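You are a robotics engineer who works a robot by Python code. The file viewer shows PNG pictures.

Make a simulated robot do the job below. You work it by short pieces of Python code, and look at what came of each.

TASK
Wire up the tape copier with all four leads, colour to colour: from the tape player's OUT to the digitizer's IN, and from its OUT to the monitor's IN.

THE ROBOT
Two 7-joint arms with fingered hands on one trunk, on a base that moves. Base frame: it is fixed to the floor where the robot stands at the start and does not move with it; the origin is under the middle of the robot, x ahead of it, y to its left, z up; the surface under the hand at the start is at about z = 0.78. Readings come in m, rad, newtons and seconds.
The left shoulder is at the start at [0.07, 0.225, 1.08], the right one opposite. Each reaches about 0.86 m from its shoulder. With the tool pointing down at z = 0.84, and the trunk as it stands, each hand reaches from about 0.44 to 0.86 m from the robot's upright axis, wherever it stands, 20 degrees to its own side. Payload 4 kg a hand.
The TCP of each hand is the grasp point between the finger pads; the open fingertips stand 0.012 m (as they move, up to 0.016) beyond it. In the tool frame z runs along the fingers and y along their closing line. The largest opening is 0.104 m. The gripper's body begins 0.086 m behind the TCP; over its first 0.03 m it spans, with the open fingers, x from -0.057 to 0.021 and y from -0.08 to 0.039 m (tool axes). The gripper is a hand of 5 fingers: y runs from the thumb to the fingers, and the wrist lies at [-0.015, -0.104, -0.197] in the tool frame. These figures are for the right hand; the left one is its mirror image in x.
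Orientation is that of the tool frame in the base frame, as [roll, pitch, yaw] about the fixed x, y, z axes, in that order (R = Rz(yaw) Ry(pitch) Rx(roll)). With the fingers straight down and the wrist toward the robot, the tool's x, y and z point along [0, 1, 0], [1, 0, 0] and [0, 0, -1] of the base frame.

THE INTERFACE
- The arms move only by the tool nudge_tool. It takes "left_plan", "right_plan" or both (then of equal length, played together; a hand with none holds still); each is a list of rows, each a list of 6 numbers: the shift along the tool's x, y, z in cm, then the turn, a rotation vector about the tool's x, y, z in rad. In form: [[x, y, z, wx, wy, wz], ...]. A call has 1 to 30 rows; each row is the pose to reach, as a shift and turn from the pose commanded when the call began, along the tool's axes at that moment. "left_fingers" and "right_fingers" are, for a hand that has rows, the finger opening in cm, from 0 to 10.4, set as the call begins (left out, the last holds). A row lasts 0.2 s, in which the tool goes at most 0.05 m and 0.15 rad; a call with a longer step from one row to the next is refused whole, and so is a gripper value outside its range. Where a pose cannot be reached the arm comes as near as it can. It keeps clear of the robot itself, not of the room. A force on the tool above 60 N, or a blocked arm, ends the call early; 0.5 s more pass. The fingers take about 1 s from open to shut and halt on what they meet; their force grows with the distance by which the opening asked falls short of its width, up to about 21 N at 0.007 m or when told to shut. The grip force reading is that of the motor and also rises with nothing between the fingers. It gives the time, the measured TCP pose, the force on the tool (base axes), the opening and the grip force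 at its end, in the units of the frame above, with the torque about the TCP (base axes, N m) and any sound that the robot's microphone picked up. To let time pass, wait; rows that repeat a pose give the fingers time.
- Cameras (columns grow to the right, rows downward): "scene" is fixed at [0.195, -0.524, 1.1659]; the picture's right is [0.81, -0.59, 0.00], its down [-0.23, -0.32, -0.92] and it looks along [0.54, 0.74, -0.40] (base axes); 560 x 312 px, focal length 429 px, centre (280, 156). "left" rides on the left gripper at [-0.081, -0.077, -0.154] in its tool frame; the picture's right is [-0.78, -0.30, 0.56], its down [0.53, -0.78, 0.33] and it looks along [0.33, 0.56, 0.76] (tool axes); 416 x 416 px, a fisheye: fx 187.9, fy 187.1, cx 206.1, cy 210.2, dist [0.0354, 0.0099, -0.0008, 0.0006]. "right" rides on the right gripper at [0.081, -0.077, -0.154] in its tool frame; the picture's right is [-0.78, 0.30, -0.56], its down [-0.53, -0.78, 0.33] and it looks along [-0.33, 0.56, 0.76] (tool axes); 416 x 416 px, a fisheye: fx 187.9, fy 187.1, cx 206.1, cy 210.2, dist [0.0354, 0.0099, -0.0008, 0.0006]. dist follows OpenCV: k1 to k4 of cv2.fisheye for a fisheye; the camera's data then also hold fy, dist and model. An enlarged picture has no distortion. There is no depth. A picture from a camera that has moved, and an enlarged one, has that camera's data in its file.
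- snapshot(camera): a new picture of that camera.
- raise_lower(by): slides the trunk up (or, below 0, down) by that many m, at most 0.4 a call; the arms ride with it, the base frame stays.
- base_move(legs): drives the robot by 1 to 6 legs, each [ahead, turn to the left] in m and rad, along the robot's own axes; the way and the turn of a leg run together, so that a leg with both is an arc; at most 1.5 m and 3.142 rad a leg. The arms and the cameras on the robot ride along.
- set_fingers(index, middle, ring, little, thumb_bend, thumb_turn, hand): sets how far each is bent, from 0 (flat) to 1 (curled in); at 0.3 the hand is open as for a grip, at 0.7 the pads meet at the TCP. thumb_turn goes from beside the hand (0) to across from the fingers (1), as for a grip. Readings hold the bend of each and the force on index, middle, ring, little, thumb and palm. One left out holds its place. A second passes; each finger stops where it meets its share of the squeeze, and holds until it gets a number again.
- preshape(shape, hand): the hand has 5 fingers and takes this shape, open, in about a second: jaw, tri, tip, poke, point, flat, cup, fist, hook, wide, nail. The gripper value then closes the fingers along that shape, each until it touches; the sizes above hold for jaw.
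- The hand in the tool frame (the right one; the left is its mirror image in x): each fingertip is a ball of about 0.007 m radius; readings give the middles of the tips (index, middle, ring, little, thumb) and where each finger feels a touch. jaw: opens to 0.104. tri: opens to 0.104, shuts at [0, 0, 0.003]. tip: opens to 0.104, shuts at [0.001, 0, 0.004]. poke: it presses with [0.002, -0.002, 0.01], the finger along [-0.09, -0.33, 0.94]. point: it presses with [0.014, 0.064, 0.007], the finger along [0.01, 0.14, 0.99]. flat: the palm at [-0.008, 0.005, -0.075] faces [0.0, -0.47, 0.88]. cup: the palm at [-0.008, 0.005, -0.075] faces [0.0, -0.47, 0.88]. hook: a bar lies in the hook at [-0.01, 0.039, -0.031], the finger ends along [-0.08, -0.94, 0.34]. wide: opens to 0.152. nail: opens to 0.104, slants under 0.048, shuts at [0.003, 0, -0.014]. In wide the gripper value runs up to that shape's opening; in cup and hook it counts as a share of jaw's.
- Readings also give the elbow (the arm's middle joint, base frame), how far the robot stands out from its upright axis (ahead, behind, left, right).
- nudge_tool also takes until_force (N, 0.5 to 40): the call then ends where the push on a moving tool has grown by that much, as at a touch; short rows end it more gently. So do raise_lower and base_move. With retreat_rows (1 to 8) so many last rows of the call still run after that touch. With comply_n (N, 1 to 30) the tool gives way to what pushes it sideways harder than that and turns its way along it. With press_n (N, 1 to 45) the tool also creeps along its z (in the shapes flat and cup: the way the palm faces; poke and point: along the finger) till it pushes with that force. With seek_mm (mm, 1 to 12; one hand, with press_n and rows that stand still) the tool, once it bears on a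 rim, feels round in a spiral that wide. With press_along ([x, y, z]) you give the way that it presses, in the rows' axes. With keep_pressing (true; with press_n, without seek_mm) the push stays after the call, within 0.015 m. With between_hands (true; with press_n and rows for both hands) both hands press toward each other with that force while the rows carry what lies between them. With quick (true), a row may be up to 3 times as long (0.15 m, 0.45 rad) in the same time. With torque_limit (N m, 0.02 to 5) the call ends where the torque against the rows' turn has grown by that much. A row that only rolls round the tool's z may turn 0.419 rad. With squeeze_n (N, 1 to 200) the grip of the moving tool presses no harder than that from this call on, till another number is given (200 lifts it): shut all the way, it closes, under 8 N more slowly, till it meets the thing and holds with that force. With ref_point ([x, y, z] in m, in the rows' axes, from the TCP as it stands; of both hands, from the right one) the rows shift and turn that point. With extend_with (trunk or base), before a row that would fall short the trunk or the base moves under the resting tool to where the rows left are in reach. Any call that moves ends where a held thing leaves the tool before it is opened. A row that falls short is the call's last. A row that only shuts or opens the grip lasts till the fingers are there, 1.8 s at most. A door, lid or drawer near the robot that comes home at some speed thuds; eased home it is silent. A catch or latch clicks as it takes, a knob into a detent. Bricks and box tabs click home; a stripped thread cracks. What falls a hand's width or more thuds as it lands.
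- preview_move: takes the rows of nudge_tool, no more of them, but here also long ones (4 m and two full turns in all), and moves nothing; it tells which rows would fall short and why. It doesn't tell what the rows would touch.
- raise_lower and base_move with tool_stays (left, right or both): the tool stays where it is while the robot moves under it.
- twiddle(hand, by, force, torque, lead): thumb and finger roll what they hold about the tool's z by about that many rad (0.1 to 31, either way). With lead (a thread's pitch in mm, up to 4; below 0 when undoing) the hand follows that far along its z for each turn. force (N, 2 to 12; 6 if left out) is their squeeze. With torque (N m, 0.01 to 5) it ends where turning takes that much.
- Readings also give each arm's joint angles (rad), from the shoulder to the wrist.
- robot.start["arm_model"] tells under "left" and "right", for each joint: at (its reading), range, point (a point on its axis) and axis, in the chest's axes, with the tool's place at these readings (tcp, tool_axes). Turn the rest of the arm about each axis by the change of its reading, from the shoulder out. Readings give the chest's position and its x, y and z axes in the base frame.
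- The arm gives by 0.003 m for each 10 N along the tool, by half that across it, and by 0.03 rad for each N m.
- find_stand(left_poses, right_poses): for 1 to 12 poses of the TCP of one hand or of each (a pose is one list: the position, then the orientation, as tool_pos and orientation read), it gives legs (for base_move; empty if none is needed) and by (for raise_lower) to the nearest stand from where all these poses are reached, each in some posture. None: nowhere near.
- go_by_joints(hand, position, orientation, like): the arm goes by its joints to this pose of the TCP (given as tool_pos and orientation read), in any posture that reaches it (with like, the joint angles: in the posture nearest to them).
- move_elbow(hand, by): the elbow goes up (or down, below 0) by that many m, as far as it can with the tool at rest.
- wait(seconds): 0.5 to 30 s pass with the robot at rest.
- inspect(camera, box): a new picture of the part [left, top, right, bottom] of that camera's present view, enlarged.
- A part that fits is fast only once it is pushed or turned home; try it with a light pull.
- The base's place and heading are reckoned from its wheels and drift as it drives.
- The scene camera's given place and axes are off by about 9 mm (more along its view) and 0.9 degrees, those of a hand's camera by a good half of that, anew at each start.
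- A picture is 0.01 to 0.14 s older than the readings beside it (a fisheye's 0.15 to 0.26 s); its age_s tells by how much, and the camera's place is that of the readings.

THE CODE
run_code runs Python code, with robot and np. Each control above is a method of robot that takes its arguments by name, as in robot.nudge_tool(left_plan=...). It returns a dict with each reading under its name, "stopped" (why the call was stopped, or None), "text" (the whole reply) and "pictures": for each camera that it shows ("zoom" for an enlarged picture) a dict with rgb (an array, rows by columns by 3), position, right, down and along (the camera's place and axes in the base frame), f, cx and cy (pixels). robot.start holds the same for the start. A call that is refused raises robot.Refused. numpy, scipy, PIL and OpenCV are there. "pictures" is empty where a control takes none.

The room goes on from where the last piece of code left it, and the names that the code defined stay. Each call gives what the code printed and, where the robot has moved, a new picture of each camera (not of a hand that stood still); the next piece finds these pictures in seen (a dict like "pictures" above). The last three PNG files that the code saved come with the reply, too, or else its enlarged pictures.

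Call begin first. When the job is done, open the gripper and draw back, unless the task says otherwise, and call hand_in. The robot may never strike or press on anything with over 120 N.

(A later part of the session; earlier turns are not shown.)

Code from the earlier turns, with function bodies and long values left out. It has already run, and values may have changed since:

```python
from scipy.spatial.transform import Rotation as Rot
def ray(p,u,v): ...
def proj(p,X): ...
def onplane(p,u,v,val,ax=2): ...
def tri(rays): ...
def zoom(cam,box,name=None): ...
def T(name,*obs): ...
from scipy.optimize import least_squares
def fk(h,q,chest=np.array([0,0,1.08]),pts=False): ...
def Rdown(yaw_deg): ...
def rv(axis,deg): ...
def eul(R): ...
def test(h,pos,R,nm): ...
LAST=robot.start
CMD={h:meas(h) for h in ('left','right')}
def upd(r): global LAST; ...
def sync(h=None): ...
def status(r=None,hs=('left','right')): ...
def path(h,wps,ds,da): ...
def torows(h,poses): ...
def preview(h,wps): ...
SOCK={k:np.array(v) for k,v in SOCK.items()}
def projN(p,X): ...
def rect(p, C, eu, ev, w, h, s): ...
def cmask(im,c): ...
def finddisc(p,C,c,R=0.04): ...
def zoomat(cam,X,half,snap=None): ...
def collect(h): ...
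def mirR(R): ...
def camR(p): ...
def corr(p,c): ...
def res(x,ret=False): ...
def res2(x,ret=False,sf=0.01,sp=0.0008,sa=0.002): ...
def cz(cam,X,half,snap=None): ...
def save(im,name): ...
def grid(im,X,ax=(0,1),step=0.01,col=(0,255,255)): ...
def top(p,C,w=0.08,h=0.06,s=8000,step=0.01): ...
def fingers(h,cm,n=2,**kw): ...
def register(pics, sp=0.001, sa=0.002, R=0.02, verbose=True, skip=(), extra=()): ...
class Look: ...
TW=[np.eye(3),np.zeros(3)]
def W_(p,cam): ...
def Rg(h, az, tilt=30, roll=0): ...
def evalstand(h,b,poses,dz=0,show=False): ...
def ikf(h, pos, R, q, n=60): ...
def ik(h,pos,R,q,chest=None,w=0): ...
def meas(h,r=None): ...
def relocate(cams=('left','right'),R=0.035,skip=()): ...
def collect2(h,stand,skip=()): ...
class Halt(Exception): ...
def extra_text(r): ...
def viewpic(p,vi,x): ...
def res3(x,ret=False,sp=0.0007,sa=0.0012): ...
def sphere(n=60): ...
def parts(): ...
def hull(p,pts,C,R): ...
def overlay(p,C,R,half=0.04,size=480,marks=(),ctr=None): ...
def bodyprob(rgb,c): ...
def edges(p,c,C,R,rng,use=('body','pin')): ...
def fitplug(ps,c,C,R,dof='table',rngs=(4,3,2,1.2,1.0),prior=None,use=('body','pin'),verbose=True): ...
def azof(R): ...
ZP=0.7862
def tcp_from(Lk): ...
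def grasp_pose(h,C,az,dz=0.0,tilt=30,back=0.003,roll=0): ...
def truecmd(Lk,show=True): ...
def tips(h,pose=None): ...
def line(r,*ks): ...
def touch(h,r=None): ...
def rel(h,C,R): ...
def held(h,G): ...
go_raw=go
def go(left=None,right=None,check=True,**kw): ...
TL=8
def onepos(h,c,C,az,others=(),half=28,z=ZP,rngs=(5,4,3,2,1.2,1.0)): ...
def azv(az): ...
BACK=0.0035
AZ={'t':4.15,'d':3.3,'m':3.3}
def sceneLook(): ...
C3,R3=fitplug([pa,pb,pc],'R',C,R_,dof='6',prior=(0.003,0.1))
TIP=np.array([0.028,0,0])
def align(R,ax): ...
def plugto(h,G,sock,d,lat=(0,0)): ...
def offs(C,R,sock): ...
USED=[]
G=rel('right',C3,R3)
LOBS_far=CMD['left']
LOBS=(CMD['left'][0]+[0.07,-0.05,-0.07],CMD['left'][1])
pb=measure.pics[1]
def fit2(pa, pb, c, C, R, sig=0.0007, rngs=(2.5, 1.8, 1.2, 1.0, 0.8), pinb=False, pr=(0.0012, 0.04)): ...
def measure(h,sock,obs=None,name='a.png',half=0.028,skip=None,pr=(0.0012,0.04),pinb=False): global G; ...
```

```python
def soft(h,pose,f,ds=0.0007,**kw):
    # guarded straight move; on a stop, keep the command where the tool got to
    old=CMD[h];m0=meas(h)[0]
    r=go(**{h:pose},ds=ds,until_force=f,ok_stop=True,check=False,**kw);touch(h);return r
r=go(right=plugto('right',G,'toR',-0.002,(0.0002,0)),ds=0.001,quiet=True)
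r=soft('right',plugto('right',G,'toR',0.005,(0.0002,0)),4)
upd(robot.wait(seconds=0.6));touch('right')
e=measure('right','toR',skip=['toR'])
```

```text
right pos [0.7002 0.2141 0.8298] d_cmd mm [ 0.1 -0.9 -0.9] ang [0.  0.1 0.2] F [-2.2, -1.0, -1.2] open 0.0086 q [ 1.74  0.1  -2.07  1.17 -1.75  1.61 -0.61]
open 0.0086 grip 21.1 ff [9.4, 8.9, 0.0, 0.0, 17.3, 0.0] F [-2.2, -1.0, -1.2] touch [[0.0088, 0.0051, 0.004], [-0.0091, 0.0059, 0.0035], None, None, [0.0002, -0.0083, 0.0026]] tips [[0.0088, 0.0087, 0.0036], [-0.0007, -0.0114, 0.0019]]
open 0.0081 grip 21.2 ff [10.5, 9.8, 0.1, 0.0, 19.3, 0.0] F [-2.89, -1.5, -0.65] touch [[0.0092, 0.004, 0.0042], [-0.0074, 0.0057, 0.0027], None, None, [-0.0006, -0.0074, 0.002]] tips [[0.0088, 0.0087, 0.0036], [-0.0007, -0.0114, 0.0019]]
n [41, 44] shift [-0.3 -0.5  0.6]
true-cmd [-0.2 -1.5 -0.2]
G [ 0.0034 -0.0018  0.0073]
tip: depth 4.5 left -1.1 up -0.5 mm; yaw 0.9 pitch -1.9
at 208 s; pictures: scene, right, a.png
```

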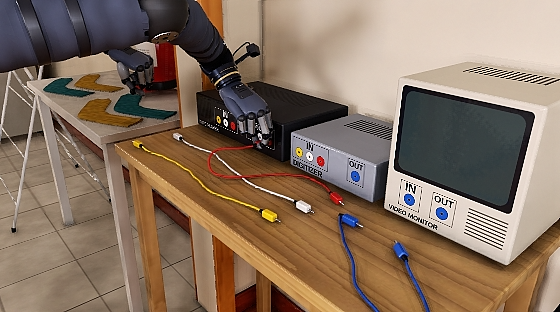

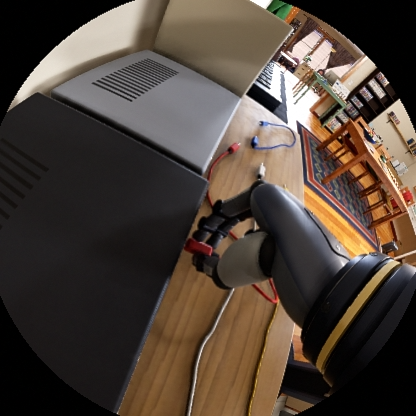

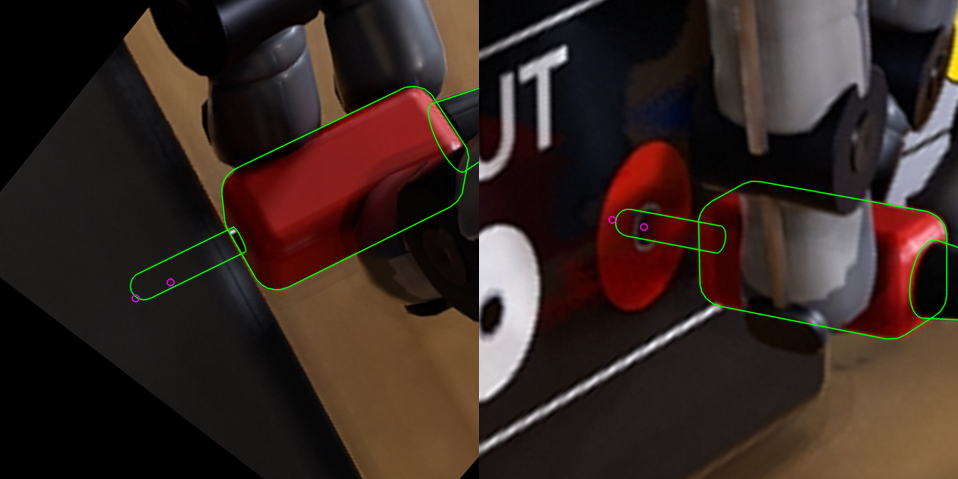

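```python
def pushin(h,sock,n,step=0.002,fmax=12):
    ax=azv(AZ[sock[0]]);p0=meas(h)[0]
    for i in range(n):
        F=TW[0]@np.array(LAST.get(h+'_mean force',LAST[h+'_contact_force']));Fl=F-ax*(F@ax)
        p,R=CMD[h];r=go(**{h:(p+ax*step+np.clip(Fl*0.00012,-0.0005,0.0005),R)},ds=0.001,hold=3,quiet=True,check=False,tol=0.01)
        F=TW[0]@np.array(r[h+'_mean force'])
        print('adv %.1f'%((meas(h)[0]-p0)@ax*1000),'F',F.round(1),'ff',r[h+'_finger forces'],'touch',[t for t in r.get(h+'_touch',[]) if t])
        if -F@ax>fmax: break
pushin('right','toR',6)
e=measure('right','toR',skip=['toR'])
```

```text
adv 1.0 F [-2.6 -1.1 -0.6] ff [10.4, 9.8, 0.0, 0.0, 19.4, 0.0] touch [[0.0094, 0.0055, 0.0041], [-0.0081, 0.0057, 0.0026], [-0.0002, -0.0084, 0.0026]]
adv 2.2 F [-3.6 -0.2 -0.5] ff [9.8, 9.0, 0.0, 0.0, 19.1, 0.1] touch [[0.0085, 0.0051, 0.0044], [-0.0074, 0.0055, 0.0032], [0.0003, -0.0077, 0.0025]]
adv 3.3 F [-6.1 -0.1 -0.2] ff [9.7, 9.3, 0.1, 0.0, 19.4, 0.1] touch [[0.0066, 0.0045, 0.0038], [-0.0082, 0.0052, 0.0032], [-0.0004, -0.0074, 0.0026]]
adv 4.8 F [-8.5 -0.9  0.1] ff [10.3, 9.5, 0.1, 0.0, 19.6, 0.0] touch [[0.007, 0.0052, 0.0035], [-0.0078, 0.0061, 0.003], [0.0004, -0.0076, 0.0034]]
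adv 6.4 F [-9.7 -1.6  0.5] ff [10.9, 9.5, 0.0, 0.0, 19.4, 0.0] touch [[0.0061, 0.006, 0.0047], [-0.0082, 0.0064, 0.0033], [-0.0015, -0.0071, 0.0016]]
adv 8.9 F [-8.4 -0.5  0.6] ff [10.4, 9.2, 0.0, 0.0, 20.0, 0.0] touch [[0.0067, 0.0048, 0.0046], [-0.0081, 0.0061, 0.0031], [0.0001, -0.0073, 0.0024]]
n [18, 35] shift [-0.4 -0.2  0.1]
true-cmd [-3.6  0.6  0.5]
G [ 0.0034 -0.0018  0.0078]
tip: depth 12.9 left -0.4 up -0.5 mm; yaw 1.2 pitch -1.4
at 216 s; pictures: scene, right, a.png
```

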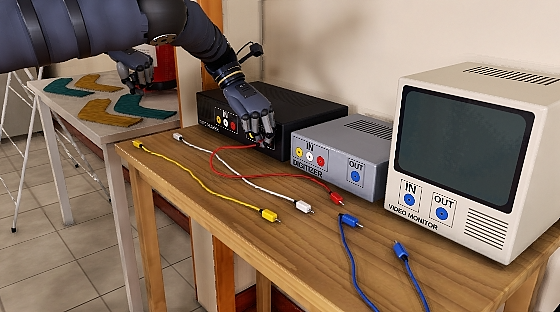

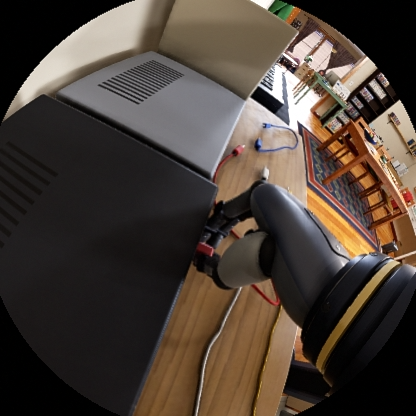

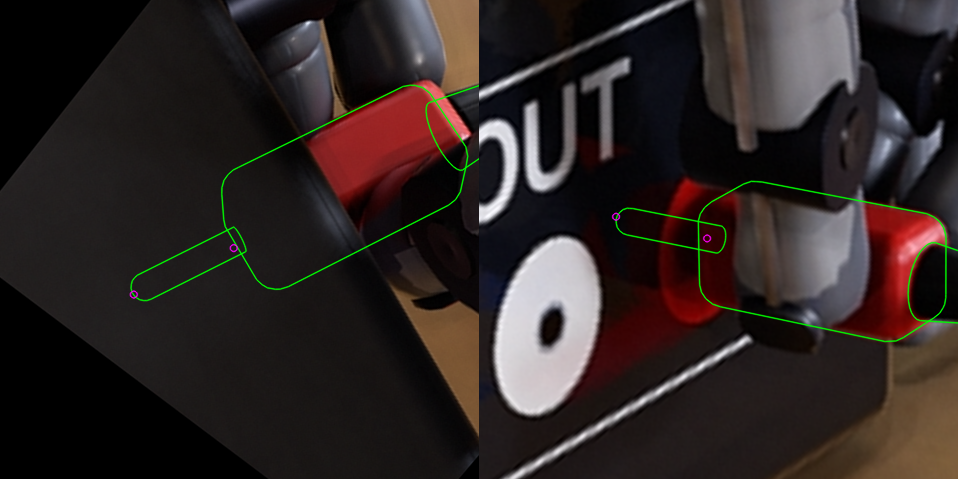

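```python
pushin('right','toR',5,step=0.0012,fmax=15)
print(extra_text(LAST))
e=measure('right','toR',skip=['toR'])
```

```text
adv 2.1 F [-9.1 -0.9  0.3] ff [12.8, 8.7, 0.0, 0.0, 20.1, 0.1] touch [[0.0096, 0.0049, 0.0042], [-0.0098, 0.005, 0.0029], [-0.0011, -0.0078, 0.0031]]
adv 1.8 F [-8.9 -0.7  0.6] ff [10.4, 9.1, 0.1, 0.0, 19.2, 0.0] touch [[0.0085, 0.0048, 0.0044], [-0.0096, 0.0052, 0.0033], [0.0009, -0.0083, 0.0033]]
adv 2.0 F [-10.8  -0.3   0.8] ff [10.4, 9.0, 0.0, 0.1, 19.6, 0.0] touch [[0.0076, 0.0045, 0.0047], [-0.009, 0.005, 0.0028], [-0.001, -0.0083, 0.0035]]
adv 3.4 F [-15.   -0.9   0.4] ff [10.7, 8.7, 0.1, 0.0, 19.9, 0.0] touch [[0.0078, 0.0053, 0.0039], [-0.0088, 0.0042, 0.0029], [-0.0006, -0.0081, 0.0033]]
[]
n [12, 25] shift [ 0.2  0.3 -0.3]
true-cmd [-0.   0.5 -0.3]
G [ 0.0037 -0.0019  0.0083]
tip: depth 18.1 left 0.2 up -0.6 mm; yaw 1.2 pitch -0.9
at 221 s; pictures: scene, a.png
```

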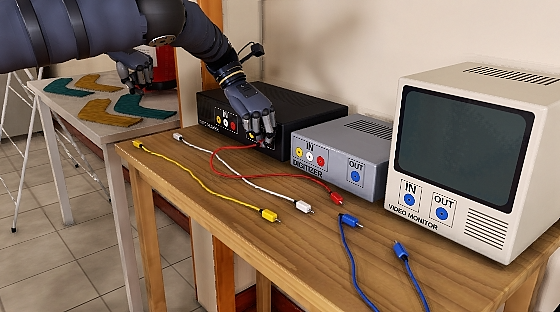

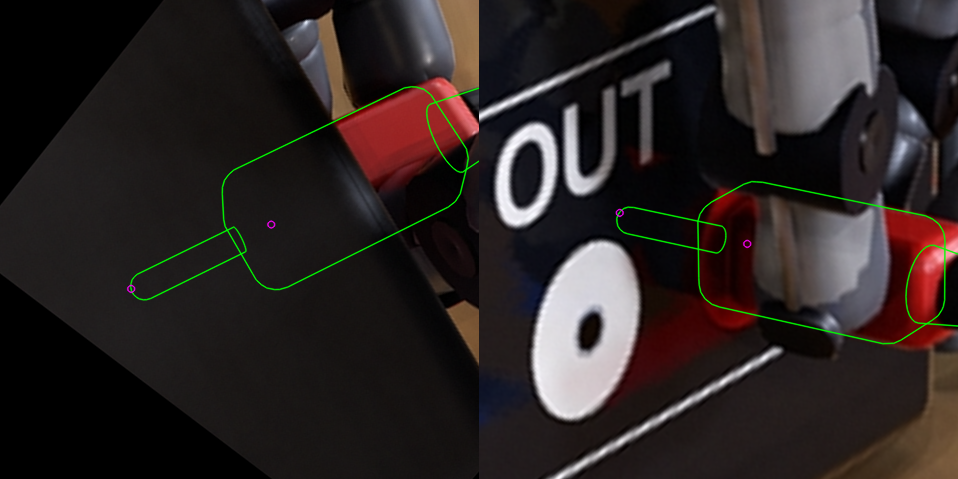

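```python
def unload(h,sock):
    ax=azv(AZ[sock[0]])
    for i in range(6):
        F=TW[0]@np.array(LAST.get(h+'_mean force',LAST[h+'_contact_force']))
        if -F@ax<1.5: break
        p,R=CMD[h];r=go(**{h:(p-ax*min(0.0015,max(0.0005,-F@ax*0.0002)),R)},ds=0.001,hold=3,quiet=True,check=False,tol=0.012);print(r[h+'_mean force'],end=' ')
    print()
def seated(sock,cams=('left','scene'),d0=0.014,name='a.png'):
    ax=azv(AZ[sock[0]]);C=SOCK[sock]+ax*(d0-0.028);R=rv([0,0,1],AZ[sock[0]]);ps=[]
    for o in cams:
        B=Look(o,skip=tuple(USED)+(sock,),verbose=False) if o!='scene' else sceneLook();ps.append(B.z(C,20 if o!='scene' else 40))
    C0=C.copy()
    for rng in (3,2,1.2,0.8):
        E=[]
        for p in ps:
            es=edges(p,sock[-1],C,R,rng,('body',));es=[e for e in es if e[0][0]<0.006]
            if len(es)>3: E.append((p,np.array([e[0] for e in es]),np.array([e[1] for e in es]),np.array([e[2] for e in es]),es[0][3]))
        def rs(x):
            Cn=C+x[:3];Rn=Rot.from_rotvec(x[3:]).as_matrix()@R;t=Cn+Rn@np.array([0.02,0,0])-SOCK[sock];t=t-ax*(t@ax)
            return np.concatenate([((projN(p,Cn+X@Rn.T)-U)*N).sum(1)/mm for p,X,U,N,mm in E]+[t/0.0003,np.cross(Rn[:,0],ax)/0.04])
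        s=least_squares(rs,np.zeros(6),loss='cauchy',f_scale=max(.3,rng/3),x_scale=[.001]*3+[.03]*3);C=C+s.x[:3];R=Rot.from_rotvec(s.x[3:]).as_matrix()@R
    e=offs(C,R,sock);print('roll %.1f'%np.degrees(np.arcsin(R[2,1])))
    save(np.vstack([np.hstack([overlay(p,C,RR,0.028,ctr=C0+ax*0.003) for p in ps]) for RR in (R,None)]),name);return e
unload('right','toR')
r=fingers('right',2.1,5);touch('right');sync('right')
p,R=CMD['right'];ax=azv(AZ['t'])
r=go(right=[(p-ax*0.002,R),(p-ax*0.012+[0,0,0.03],R),(p-ax*0.05+[0,0,0.08],R)],ds=0.006);touch('right')
upd(robot.wait(seconds=0.6))
e=seated('toR')
```

```text
[-12.32, -0.68, 0.82] [-10.29, -0.87, 0.3] [-7.58, -1.07, 0.34] [-3.93, -0.21, 0.22] [-3.74, 0.25, 0.12] [-0.61, 0.78, -1.83] 
open 0.0208 grip 0.0 ff [0.0, 0.0, 0.0, 0.0, 0.0, 0.0] F [-0.01, 0.36, -0.37] touch None tips [[0.0079, 0.0176, 0.0038], [0.0, -0.0189, 0.0034]]
right pos [0.659  0.2129 0.9097] d_cmd mm [ 0.7  1.3 -1.7] ang [0.1 0.  0.2] F [-0.6, 0.5, 0.2] open 0.0208 q [ 1.92  0.2  -2.02  1.41 -1.66  1.72 -0.56]
open 0.0208 grip 0.0 ff [0.0, 0.1, 0.1, 0.0, 0.0, 0.1] F [-0.6, 0.5, 0.2] touch None tips [[0.0079, 0.0176, 0.0038], [0.0, -0.0189, 0.0034]]
tip: depth 14.0 left 0.0 up -0.0 mm; yaw 0.1 pitch -0.5
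roll 1.0
at 233 s; pictures: scene, right, a.png
```

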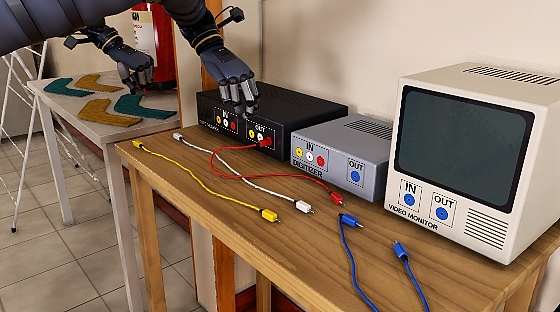

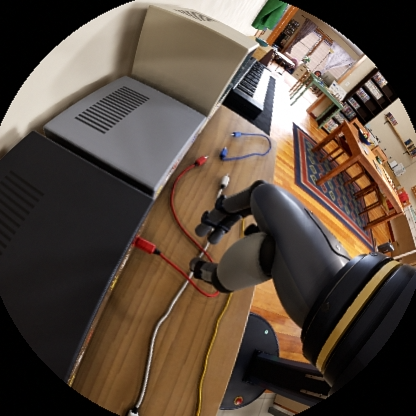

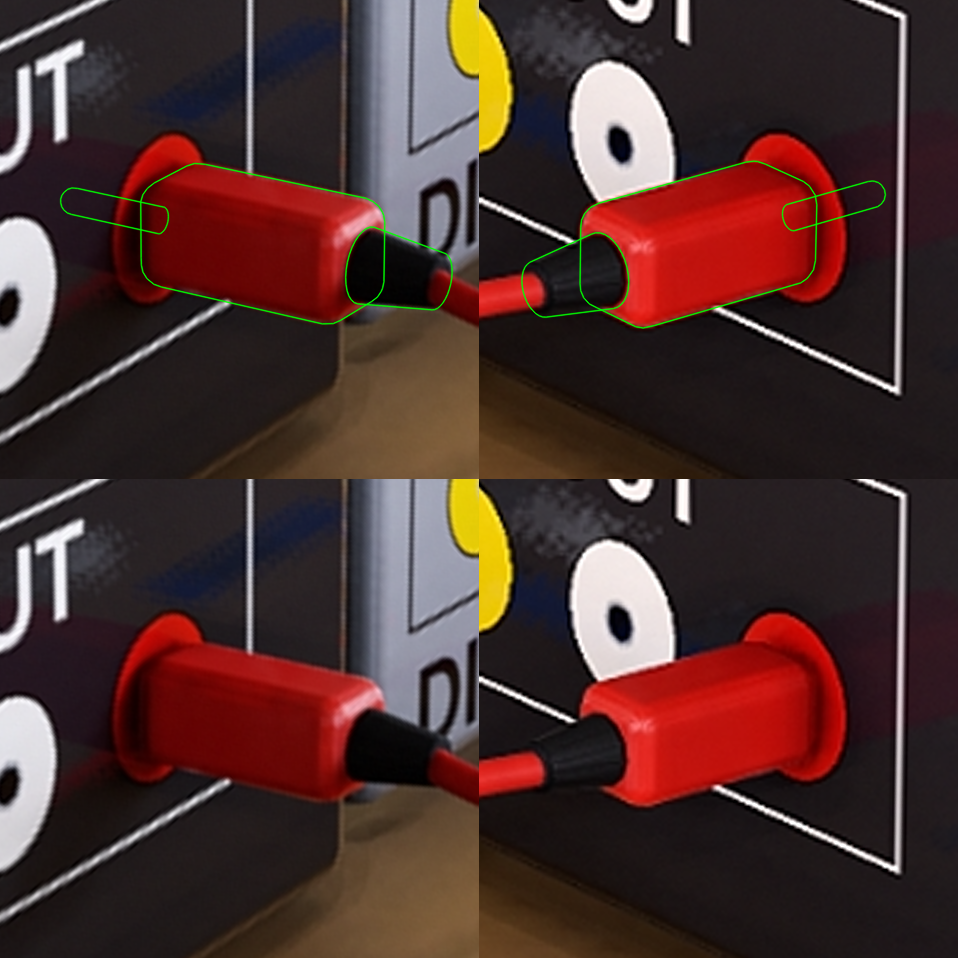

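```python
USED.append('toR')
LFAR=(LOBS_far[0]+[0.0,0.06,0.0],LOBS_far[1])
go(left=LFAR)
Cw=np.array([0.6145,0.464,ZP])
r=go(right=[([0.60,0.30,0.93],Rg('right',40,TL)),([0.60,0.42,0.90],Rg('right',90,TL)),grasp_pose('right',Cw,93,0.04,TL,BACK)],ds=0.025);print(r['right_elbow'])
upd(robot.wait(seconds=0.6))
def onepos(h,c,C,az,others=(),half=28,z=ZP,rngs=(5,4,3,2,1.2,1.0)):
    Lk=Look(h,skip=tuple(USED));truecmd(Lk);C=np.array(C,float);C[2]=z;ps=[Lk.z(C,half)]
    C,R=fitplug(ps,c,C,rv([0,0,1],az),rngs=rngs);tp=tips(h)
    for o in others: ps.append((Look(o,skip=tuple(USED)) if o!='scene' else sceneLook()).z(C,26 if o!='scene' else 47))
    save(np.hstack([overlay(p,C,R,0.04,marks=[(tp[i],0.007) for i in (0,1,4)]) for p in ps]),'a.png')
    return C,R
Cw,Rw=onepos('right','W',Cw,93,['left'])
```

```text
left pos [0.5018 0.6842 0.9448] d_cmd mm [-3.5  0.8  0.1] ang [-0.1 -0.1  0.1] F [0.0, 0.1, 1.1] open 0.0001 q [ 1.18  1.72 -1.04  2.16  1.95 -0.95 -0.59]
right pos [0.6161 0.4613 0.8287] d_cmd mm [ 0.8  1.5 -1.4] ang [0.1 0.2 0.2] F [-0.2, 0.3, 0.4] open 0.0208 q [ 1.76  0.01 -1.97  1.56 -2.08  1.01 -1.42]
[0.4386, 0.1381, 1.1362]
no sockets found
true-cmd [ 0.4  0.  -1.8] [0.15 0.14 0.24]
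plug W [0.6143 0.4632 0.7862] az 92.1 el 0.0 roll 0.0 n 96 med 0.24 bias 0.10 inl 0.62
no sockets found
at 240 s; pictures: scene, right, left, a.png
```

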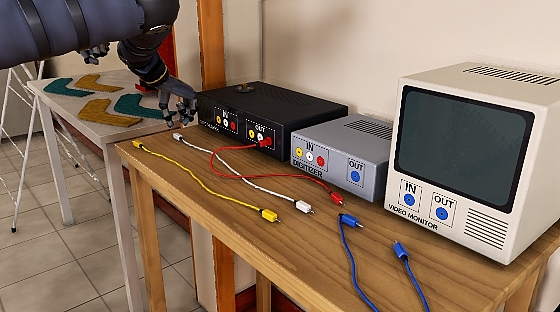

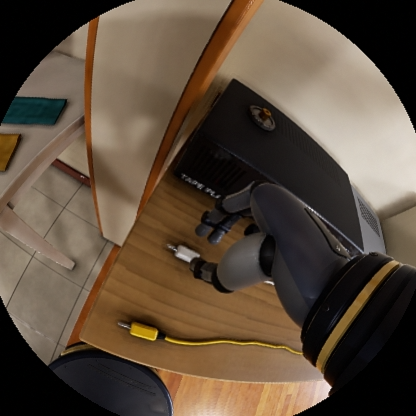

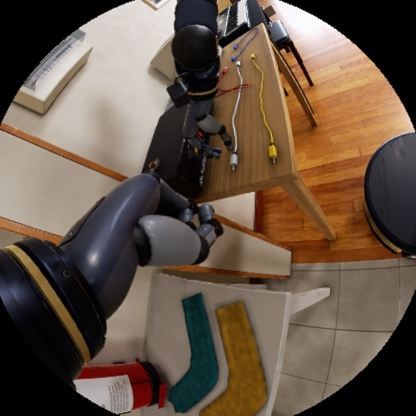

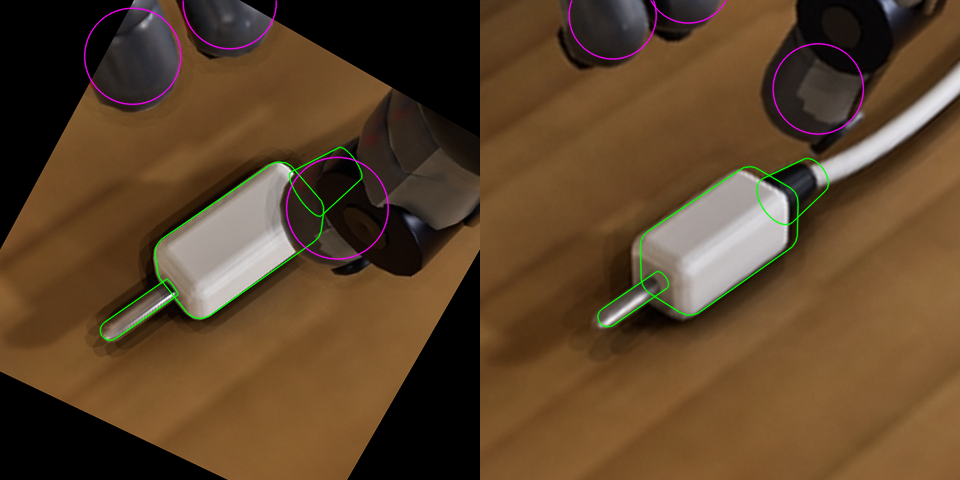

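```python
def pick(h,c,C,R,back=BACK,tl=None,side=0.0):
    global G
    tl=TL if tl is None else tl
    az=azof(R)
    go(**{h:grasp_pose(h,C+side*azv(az+90),az,0.014,tl,back)},ds=0.005,until_force=4,hold=1,quiet=True)
    upd(robot.wait(seconds=0.5))
    C,R=onepos(h,c,C,az,rngs=(3,2,1.2,1.0));az=azof(R);Cg=C+side*azv(az+90)
    go(**{h:grasp_pose(h,Cg,az,0.0048,tl,back)},ds=0.003,until_force=4,hold=2,quiet=True);touch(h)
    for dz in (0.0038,0.0028,0.0018,0.0008,0.0):
        if LAST[h+'_mean force'][2]>0.9: break
        go(**{h:grasp_pose(h,Cg,az,dz,tl,back)},hold=3,quiet=True,check=False);print(dz,LAST[h+'_mean force'],LAST.get(h+'_touch'))
    fingers(h,0,6,squeeze_n=6);touch(h)
    fingers(h,0,5,squeeze_n=200);touch(h)
    Lk=Look(h,skip=tuple(USED),verbose=False);truecmd(Lk);pa=Lk.z(C,30)
    C2,R2=fitplug([pa],c,C,R);G=rel(h,C2,R2);print('G',G[0]);tp=tips(h)
    save(overlay(pa,C2,R2,0.035,marks=[(tp[i],0.007) for i in (0,1,4)]),'a.png')
pick('right','W',Cw,Rw)
```

```text
no sockets found
true-cmd [1.1 0.1 0.3] [-0.13 -0.19  0.08]
plug W [0.6135 0.4625 0.7862] az 89.9 el 0.0 roll 0.0 n 90 med 0.38 bias 0.08 inl 0.52
open 0.0208 grip 0.0 ff [0.0, 0.1, 0.0, 0.0, 0.1, 0.0] F [0.04, 0.07, -0.18] touch None tips [[0.0079, 0.0176, 0.0038], [0.0, -0.0189, 0.0034]]
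0.0038 [0.28, 0.11, -0.35] None
0.0028 [-0.17, -0.24, 0.0] None
0.0018 [-0.17, 0.3, 0.63] [None, [-0.0132, 0.0153, 0.0126], None, None, None]
0.0008 [-0.31, 0.12, 2.72] [None, [-0.0133, 0.0151, 0.0116], None, None, None]
open 0.0104 grip 5.7 ff [2.8, 4.9, 0.0, 0.0, 5.5, 0.1] F [0.75, -0.36, 2.09] touch [[0.0079, 0.005, 0.0034], [-0.0097, 0.0077, 0.0073], None, None, [-0.0004, -0.0069, 0.0032]] tips [[0.0083, 0.0098, 0.0045], [-0.0004, -0.0125, 0.0025]]
open 0.0079 grip 14.6 ff [8.0, 8.4, 0.0, 0.0, 15.1, 0.0] F [0.41, 0.17, 1.84] touch [[0.0093, 0.0051, 0.0042], [-0.0081, 0.0075, 0.0039], None, None, [0.0019, -0.0065, 0.0034]] tips [[0.0083, 0.0098, 0.0045], [0.0001, -0.0128, 0.003]]
true-cmd [-0.2 -0.9  1.2] [-0.14  0.    0.03]
plug W [0.6112 0.4636 0.7862] az 92.0 el 0.0 roll 0.0 n 84 med 0.27 bias 0.08 inl 0.61
G [ 0.0054 -0.0026  0.0067]
at 250 s; pictures: scene, right, a.png
```

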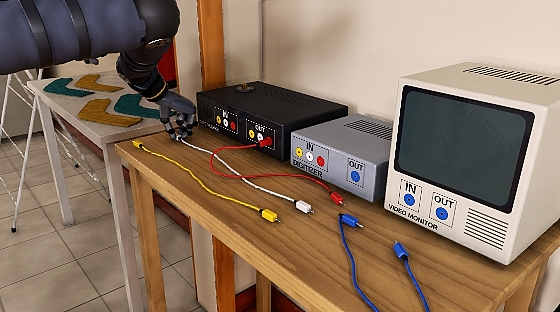

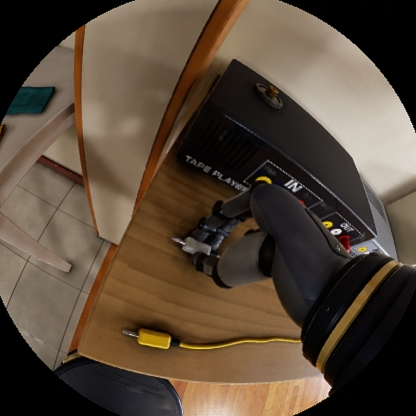

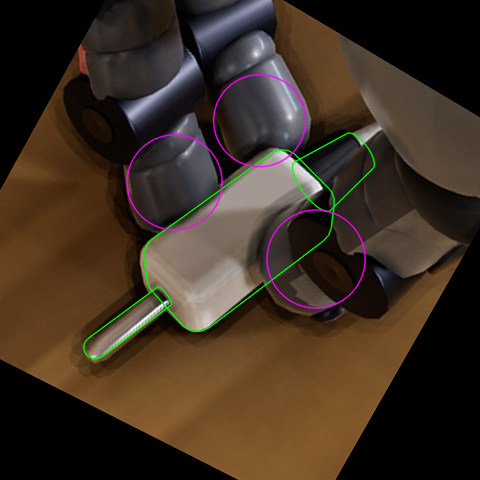

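```python
_bp=bodyprob
def bodyprob(rgb,c):
    if c!='W': return _bp(rgb,c)
    f=rgb.astype(np.float32)+4;mx=f.max(-1);mn=f.min(-1)
    return np.clip(np.minimum((0.42-(mx-mn)/mx)/0.15,(mx-92)/25),-1,1).astype(np.float32)
fingers('right',2.1,5)
p,R=CMD['right'];a=azv(92)
go(right=[(p+[0,0,0.002],R),(p+a*0.0013-azv(2)*0.001+[0,0,0.002],R),(p+a*0.0013-azv(2)*0.001+[0,0,0.0003],R)],hold=3,check=False);touch('right')
fingers('right',0,6,squeeze_n=6);fingers('right',0,5,squeeze_n=200);touch('right')
Lk=Look('right',skip=tuple(USED));truecmd(Lk);C,R_=held('right',G);pa=Lk.z(C,30)
C2,R2=fitplug([pa],'W',[*C[:2],ZP],R_);G=rel('right',C2,R2);print('G',G[0]);tp=tips('right')
save(overlay(pa,C2,R2,0.035,marks=[(tp[i],0.007) for i in (0,1,4)]),'a.png')
```

```text
right pos [0.6127 0.4598 0.7948] d_cmd mm [-0.1  1.2  2.4] ang [ 0.2 -0.1 -0.1] F [1.2, -0.3, 2.7] open 0.0212 q [ 1.7  -0.02 -2.01  1.54 -2.15  1.03 -1.31]
open 0.0212 grip 0.1 ff [0.1, 2.6, 0.0, 0.1, 0.0, 0.0] F [0.62, -0.12, 2.04] touch [None, [-0.0128, 0.0166, 0.0119], None, None, None] tips [[0.0093, 0.0183, 0.0042], [0.0001, -0.019, 0.0031]]
open 0.0062 grip 21.3 ff [11.5, 8.7, 0.0, 0.0, 20.2, 0.0] F [-0.2, 0.08, 1.34] touch [[0.0073, 0.0068, 0.0036], [-0.0078, 0.0073, 0.0031], None, None, [0.0002, -0.0071, 0.0031]] tips [[0.0064, 0.0095, 0.0049], [0.0, -0.0111, 0.0029]]
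reg ['diY', 'toW'] before 1.34 after 0.08 mm [-0.3  0.7  0.1] [-0.15 -0.02  0.01]
true-cmd [0.3 1.3 0.3] [ 0.1  -0.    0.04]
plug W [0.6112 0.4642 0.7862] az 94.1 el 0.1 roll -0.0 n 91 med 0.21 bias 0.09 inl 0.66
G [ 0.0034 -0.0019  0.0071]
at 257 s; pictures: scene, a.png
```

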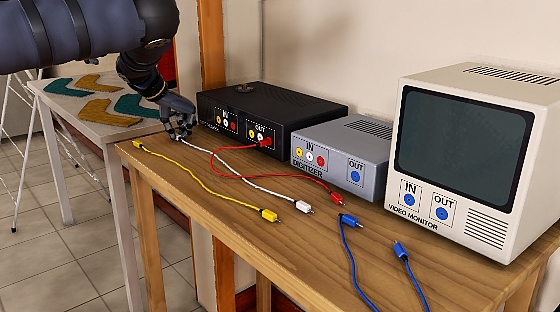

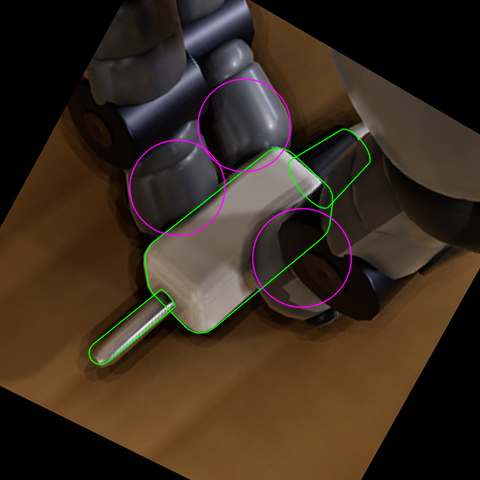

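```python
p,R=CMD['right']
r=go(right=(p+[0,0,0.015],R),ds=0.004,hold=1);touch('right')
pa_,Ra_=plugto('right',G,'toW',-0.08)
r=go(right=[(p+[-0.01,-0.02,0.07],R),([0.56,0.35,0.89],Rg('right',50,TL)),([0.565,0.255,0.87],Ra_),(pa_+[0,0,0.01],Ra_)],ds=0.02,da=0.08);touch('right')
go(left=LOBS)
r=go(right=plugto('right',G,'toW',-0.025),ds=0.008,until_force=4,hold=1)
upd(robot.wait(seconds=0.6))
e=measure('right','toW',pr=(0.002,0.06),skip=['toW'])
```

```text
right pos [0.6139 0.4586 0.8074] d_cmd mm [ 0.9 -1.2 -0.3] ang [-0.1  0.  -0.2] F [-0.6, -0.5, -0.9] open 0.0062 q [ 1.72 -0.01 -1.99  1.55 -2.13  1.05 -1.33]
open 0.0062 grip 21.2 ff [11.5, 8.6, 0.0, 0.0, 19.9, 0.1] F [-0.6, -0.5, -0.9] touch [[0.0074, 0.0061, 0.0035], [-0.0078, 0.0066, 0.0029], None, None, [0.0002, -0.0071, 0.0021]] tips [[0.0064, 0.0095, 0.0049], [0.0, -0.0111, 0.0029]]
right pos [0.6107 0.2374 0.8376] d_cmd mm [-2.7 -3.5 -2.4] ang [-0.2  0.4 -0.2] F [-0.2, 0.1, 0.4] open 0.0063 q [ 1.78  0.16 -2.01  1.49 -1.66  1.76 -0.32]
[]
Traceback (most recent call last):
  File "code61", line 5, in <module>
    r=go(right=[(p+[-0.01,-0.02,0.07],R),([0.56,0.35,0.89],Rg('right',50,TL)),([0.565,0.255,0.87],Ra_),(pa_+[0,0,0.01],Ra_)],ds=0.02,da=0.08);touch('right')
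  File "code41", line 11, in go
    return go_raw(left=left,right=right,**kw)
  File "code26", line 22, in go
    raise Halt('fell short or stopped')
Halt: fell short or stopped
at 264 s; pictures: scene, right
```

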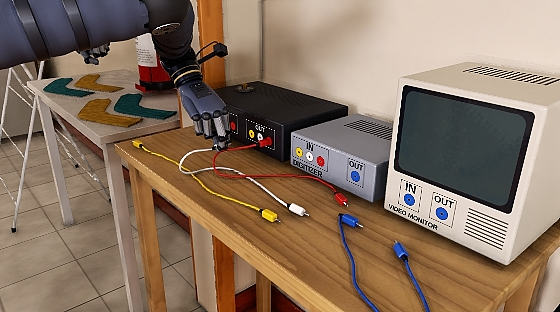

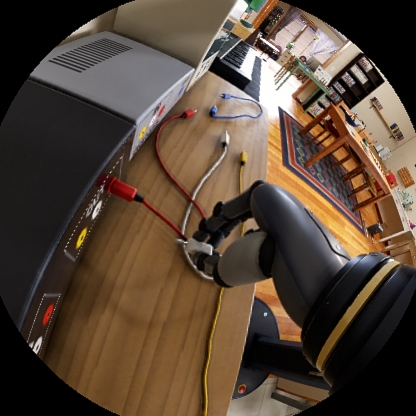

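```python
go_raw.__defaults__=tuple(0.008 if d==0.005 else d for d in go_raw.__defaults__)
go(left=LOBS)
upd(robot.wait(seconds=0.6))
e=measure('right','toW',pr=(0.002,0.06),name='b.png')
r=go(right=plugto('right',G,'toW',-0.015),ds=0.006,until_force=4,hold=1)
upd(robot.wait(seconds=0.6))
e=measure('right','toW',pr=(0.002,0.06),skip=['toW'])
```

```text
left pos [0.5735 0.5728 0.8744] d_cmd mm [-1.8 -0.6 -0.3] ang [0.  0.1 0.2] F [-0.2, 0.1, 0.3] open 0.0001 q [ 1.1   1.27 -1.09  2.09  1.44 -0.91 -0.18]
n [82, 50] shift [0.1 0.  0. ]
true-cmd [0.7 0.1 0.9]
G [ 0.0035 -0.0017  0.0075]
tip: depth -82.2 left -1.3 up 7.7 mm; yaw 4.6 pitch -0.6
right pos [0.6788 0.2473 0.8321] d_cmd mm [1.  1.1 1.7] ang [0.1 0.1 0.1] F [0.6, -0.2, 0.0] open 0.0039 q [ 1.7   0.01 -2.02  1.07 -1.67  1.74 -0.5 ]
n [40, 34] shift [ 0.2  0.3 -0.1]
true-cmd [1.3 1.3 1.6]
G [ 0.0037 -0.0015  0.008 ]
tip: depth -13.4 left 0.5 up 1.0 mm; yaw -1.2 pitch -0.2
at 270 s; pictures: scene, right, left, b.png, a.png
```

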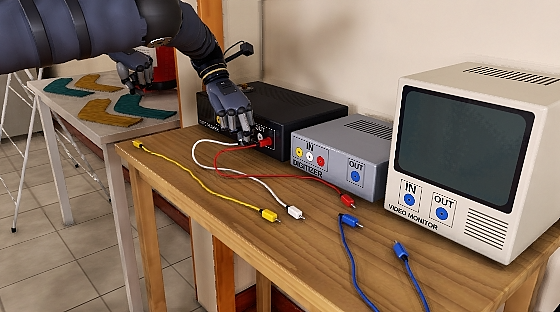

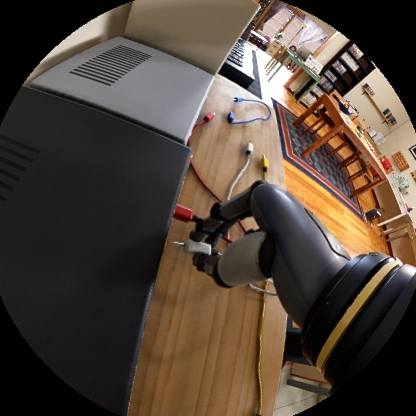

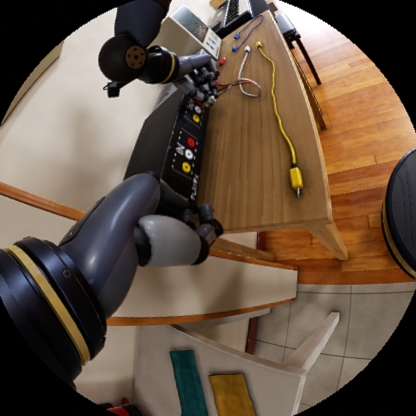

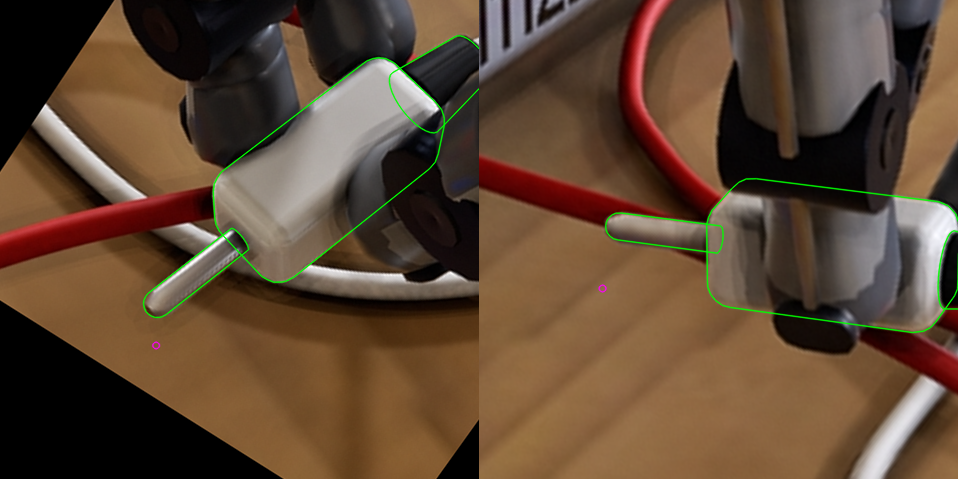

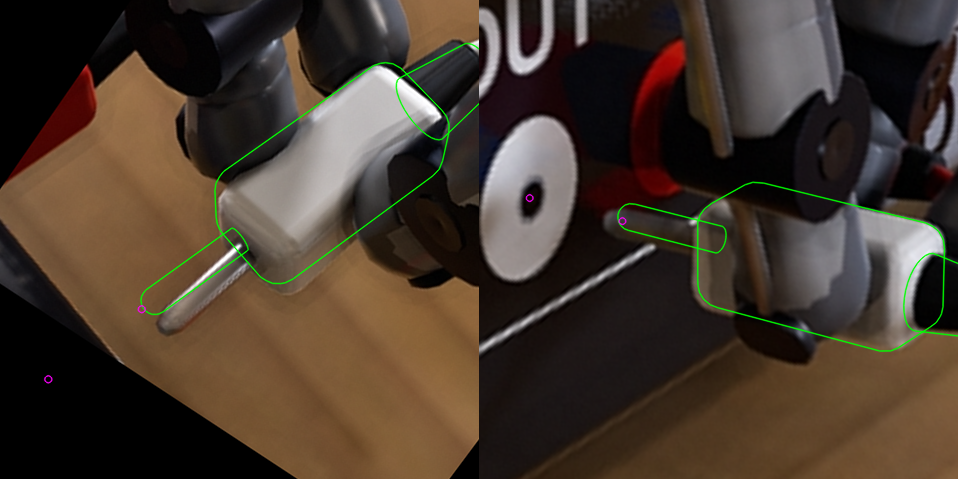

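```python
touch('right');print(LAST['right_fingertips'],LAST['right_bend'])
C,R=held('right',G);Rn=rv([0,0,1],7)@R;G=rel('right',C+[0,0.0005,0],Rn)
e=measure('right','toW',pr=(0.002,0.1),skip=['toW'])
r=upd(robot.wait(seconds=2));touch('right')
e=measure('right','toW',pr=(0.002,0.1),skip=['toW'],name='b.png')
```

```text
open 0.0039 grip 20.8 ff [10.6, 9.7, 0.0, 0.0, 20.4, 0.0] F [-0.23, -0.01, -0.26] touch [[0.0099, 0.0044, 0.0041], [-0.0067, 0.008, 0.0037], None, None, [-0.0006, -0.0064, 0.0034]] tips [[0.0106, 0.0078, 0.0052], [-0.0007, -0.0119, 0.0026]]
[[0.0106, 0.0078, 0.0052], [-0.007, 0.0118, 0.0036], [-0.0244, -0.0045, -0.0649], [-0.0373, -0.0054, -0.0711], [-0.0007, -0.0119, 0.0026]] [0.67, 0.66, 1.0, 1.0, 0.67, 1.0]
n [76, 46] shift [0.  0.  0.1]
true-cmd [-0.2 -0.3  0.3]
G [ 0.004  -0.0021  0.0084]
tip: depth -13.3 left 3.4 up 1.2 mm; yaw 4.5 pitch 0.4
open 0.0039 grip 21.2 ff [10.5, 9.6, 0.1, 0.0, 20.4, 0.0] F [-0.01, -0.14, 0.02] touch [[0.0101, 0.0045, 0.0046], [-0.0069, 0.0074, 0.004], None, None, [-0.0005, -0.0064, 0.0032]] tips [[0.0106, 0.0078, 0.0052], [-0.0007, -0.0119, 0.0026]]
n [78, 47] shift [0.1 0.  0.2]
true-cmd [ 0.1 -0.   0.1]
G [ 0.004  -0.002   0.0084]
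tip: depth -13.3 left 3.3 up 1.3 mm; yaw 4.4 pitch 0.3
at 272 s; pictures: scene, a.png, b.png
```

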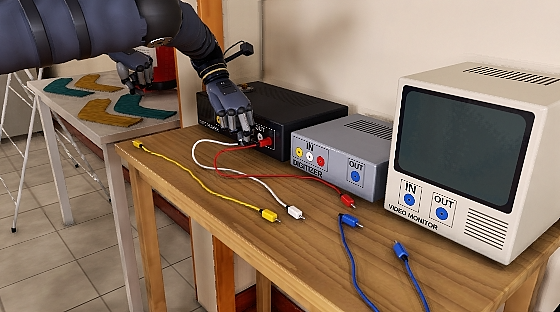

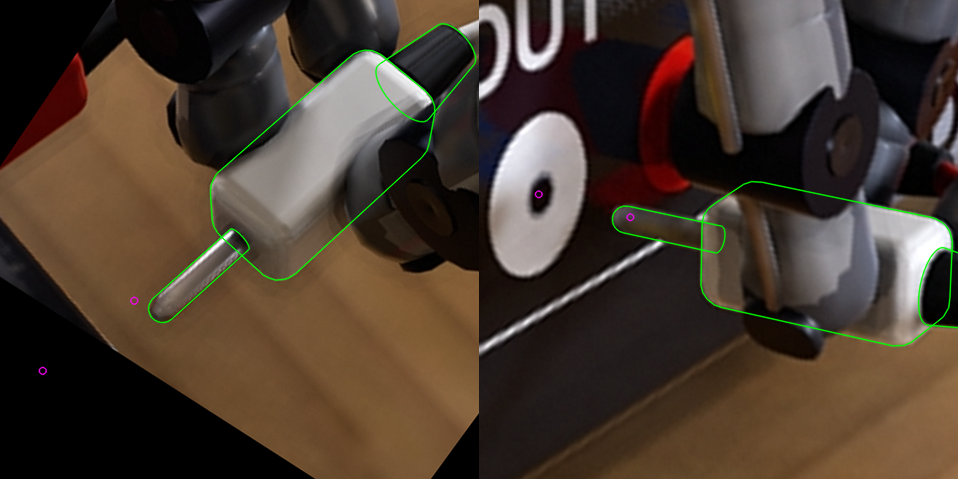

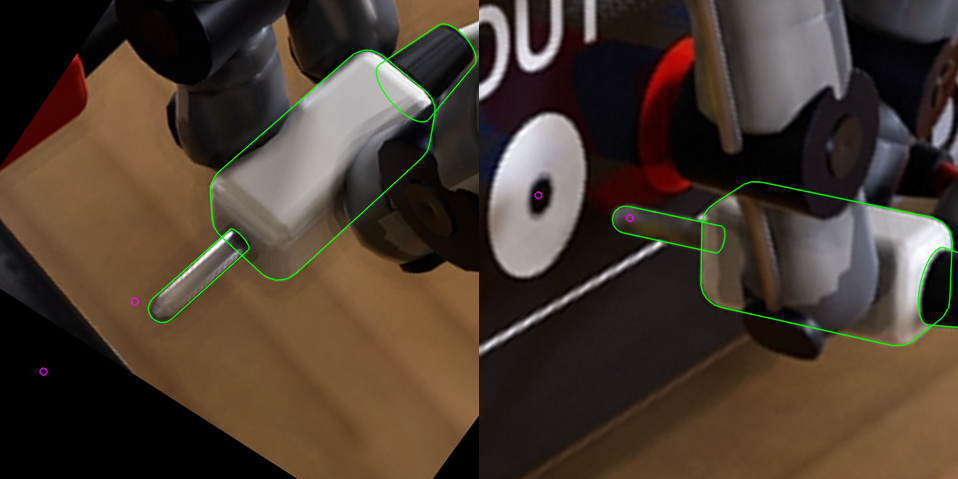

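```python
r=fingers('right',0.5,8);touch('right');print(LAST['right_fingertips'],LAST['right_bend'])
upd(robot.wait(seconds=1));touch('right')
e=measure('right','toW',pr=(0.002,0.1),skip=['toW'])
```

```text
open 0.0089 grip 11.0 ff [3.9, 2.2, 0.0, 0.1, 5.8, 0.1] F [0.08, 0.19, -0.07] touch [[0.0081, 0.0038, 0.0041], [-0.0098, 0.0051, 0.0026], None, None, [-0.0011, -0.008, 0.0027]] tips [[0.0085, 0.0087, 0.0049], [-0.0008, -0.0135, 0.0026]]
[[0.0085, 0.0087, 0.0049], [-0.0088, 0.0111, 0.0028], [-0.0247, -0.0072, -0.0571], [-0.0363, -0.0085, -0.0636], [-0.0008, -0.0135, 0.0026]] [0.67, 0.67, 0.96, 0.97, 0.65, 1.0]
open 0.0069 grip 7.0 ff [4.6, 3.4, 0.1, 0.0, 8.1, 0.0] F [-0.35, 0.14, -0.19] touch [[0.0078, 0.0033, 0.0051], [-0.0102, 0.0054, 0.0017], None, None, [-0.0004, -0.0082, 0.004]] tips [[0.0085, 0.0087, 0.0049], [-0.0021, -0.0126, 0.0032]]
n [84, 42] shift [-0.  -0.   0.2]
true-cmd [-0.1 -0.1 -0. ]
G [ 0.0015 -0.0026  0.0087]
tip: depth -15.8 left 2.2 up -3.4 mm; yaw 0.5 pitch -7.9
at 275 s; pictures: scene, a.png
```

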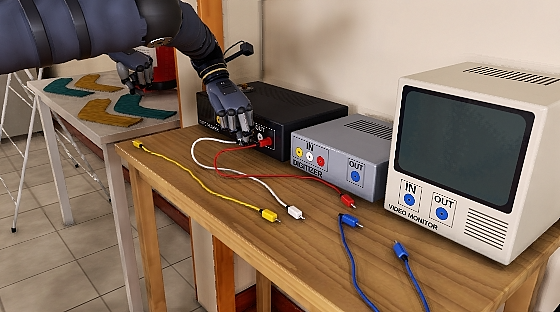

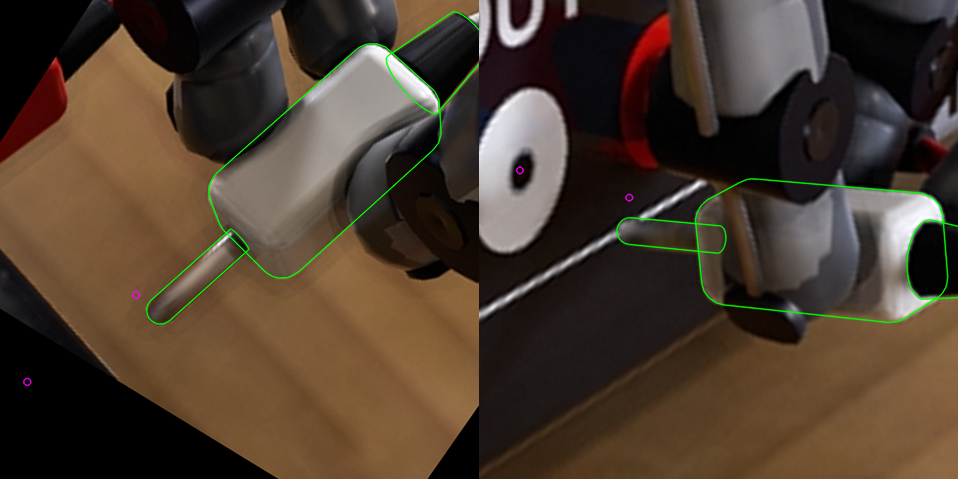

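```python
r=fingers('right',0,5);touch('right')
e=measure('right','toW',pr=(0.002,0.1),skip=['toW'],name='b.png')
r=go(right=[plugto('right',G,'toW',-0.014),plugto('right',G,'toW',-0.006)],ds=0.003,da=0.05,hold=2);touch('right')
upd(robot.wait(seconds=0.5))
e=measure('right','toW',pr=(0.002,0.1),skip=['toW'])
```

```text
open 0.0054 grip 20.9 ff [10.2, 9.4, 0.0, 0.1, 19.7, 0.0] F [-0.06, 0.1, 0.1] touch [[0.007, 0.0039, 0.0043], [-0.0087, 0.0068, 0.0031], None, None, [-0.0033, -0.0071, 0.0032]] tips [[0.008, 0.0084, 0.0044], [-0.0045, -0.0121, 0.0015]]
n [78, 47] shift [ 0.1 -0.   0.2]
true-cmd [ 0.2 -0.   0.1]
G [ 0.0011 -0.0026  0.0083]
tip: depth -16.3 left 5.8 up -1.9 mm; yaw 7.8 pitch -5.8
right pos [0.6874 0.2473 0.8295] d_cmd mm [-0.5  1.1 -1.7] ang [ 0.1 -0.1 -0.4] F [0.0, 0.3, 0.6] open 0.0045 q [ 1.68 -0.01 -2.02  1.03 -1.68  1.74 -0.34]
open 0.0045 grip 21.0 ff [10.8, 9.8, 0.0, 0.0, 20.5, 0.1] F [-0.26, -0.07, 0.16] touch [[0.0097, 0.0034, 0.0036], [-0.0104, 0.0068, 0.0049], None, None, [-0.0026, -0.0083, 0.0035]] tips [[0.0101, 0.007, 0.0062], [-0.003, -0.0131, 0.0029]]
n [70, 26] shift [0.1 0.  0.1]
true-cmd [-0.8  0.5 -1.5]
G [ 0.0016 -0.003   0.0083]
tip: depth -6.2 left -1.2 up -1.7 mm; yaw -4.0 pitch -0.6
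at 279 s; pictures: scene, right, b.png, a.png
```

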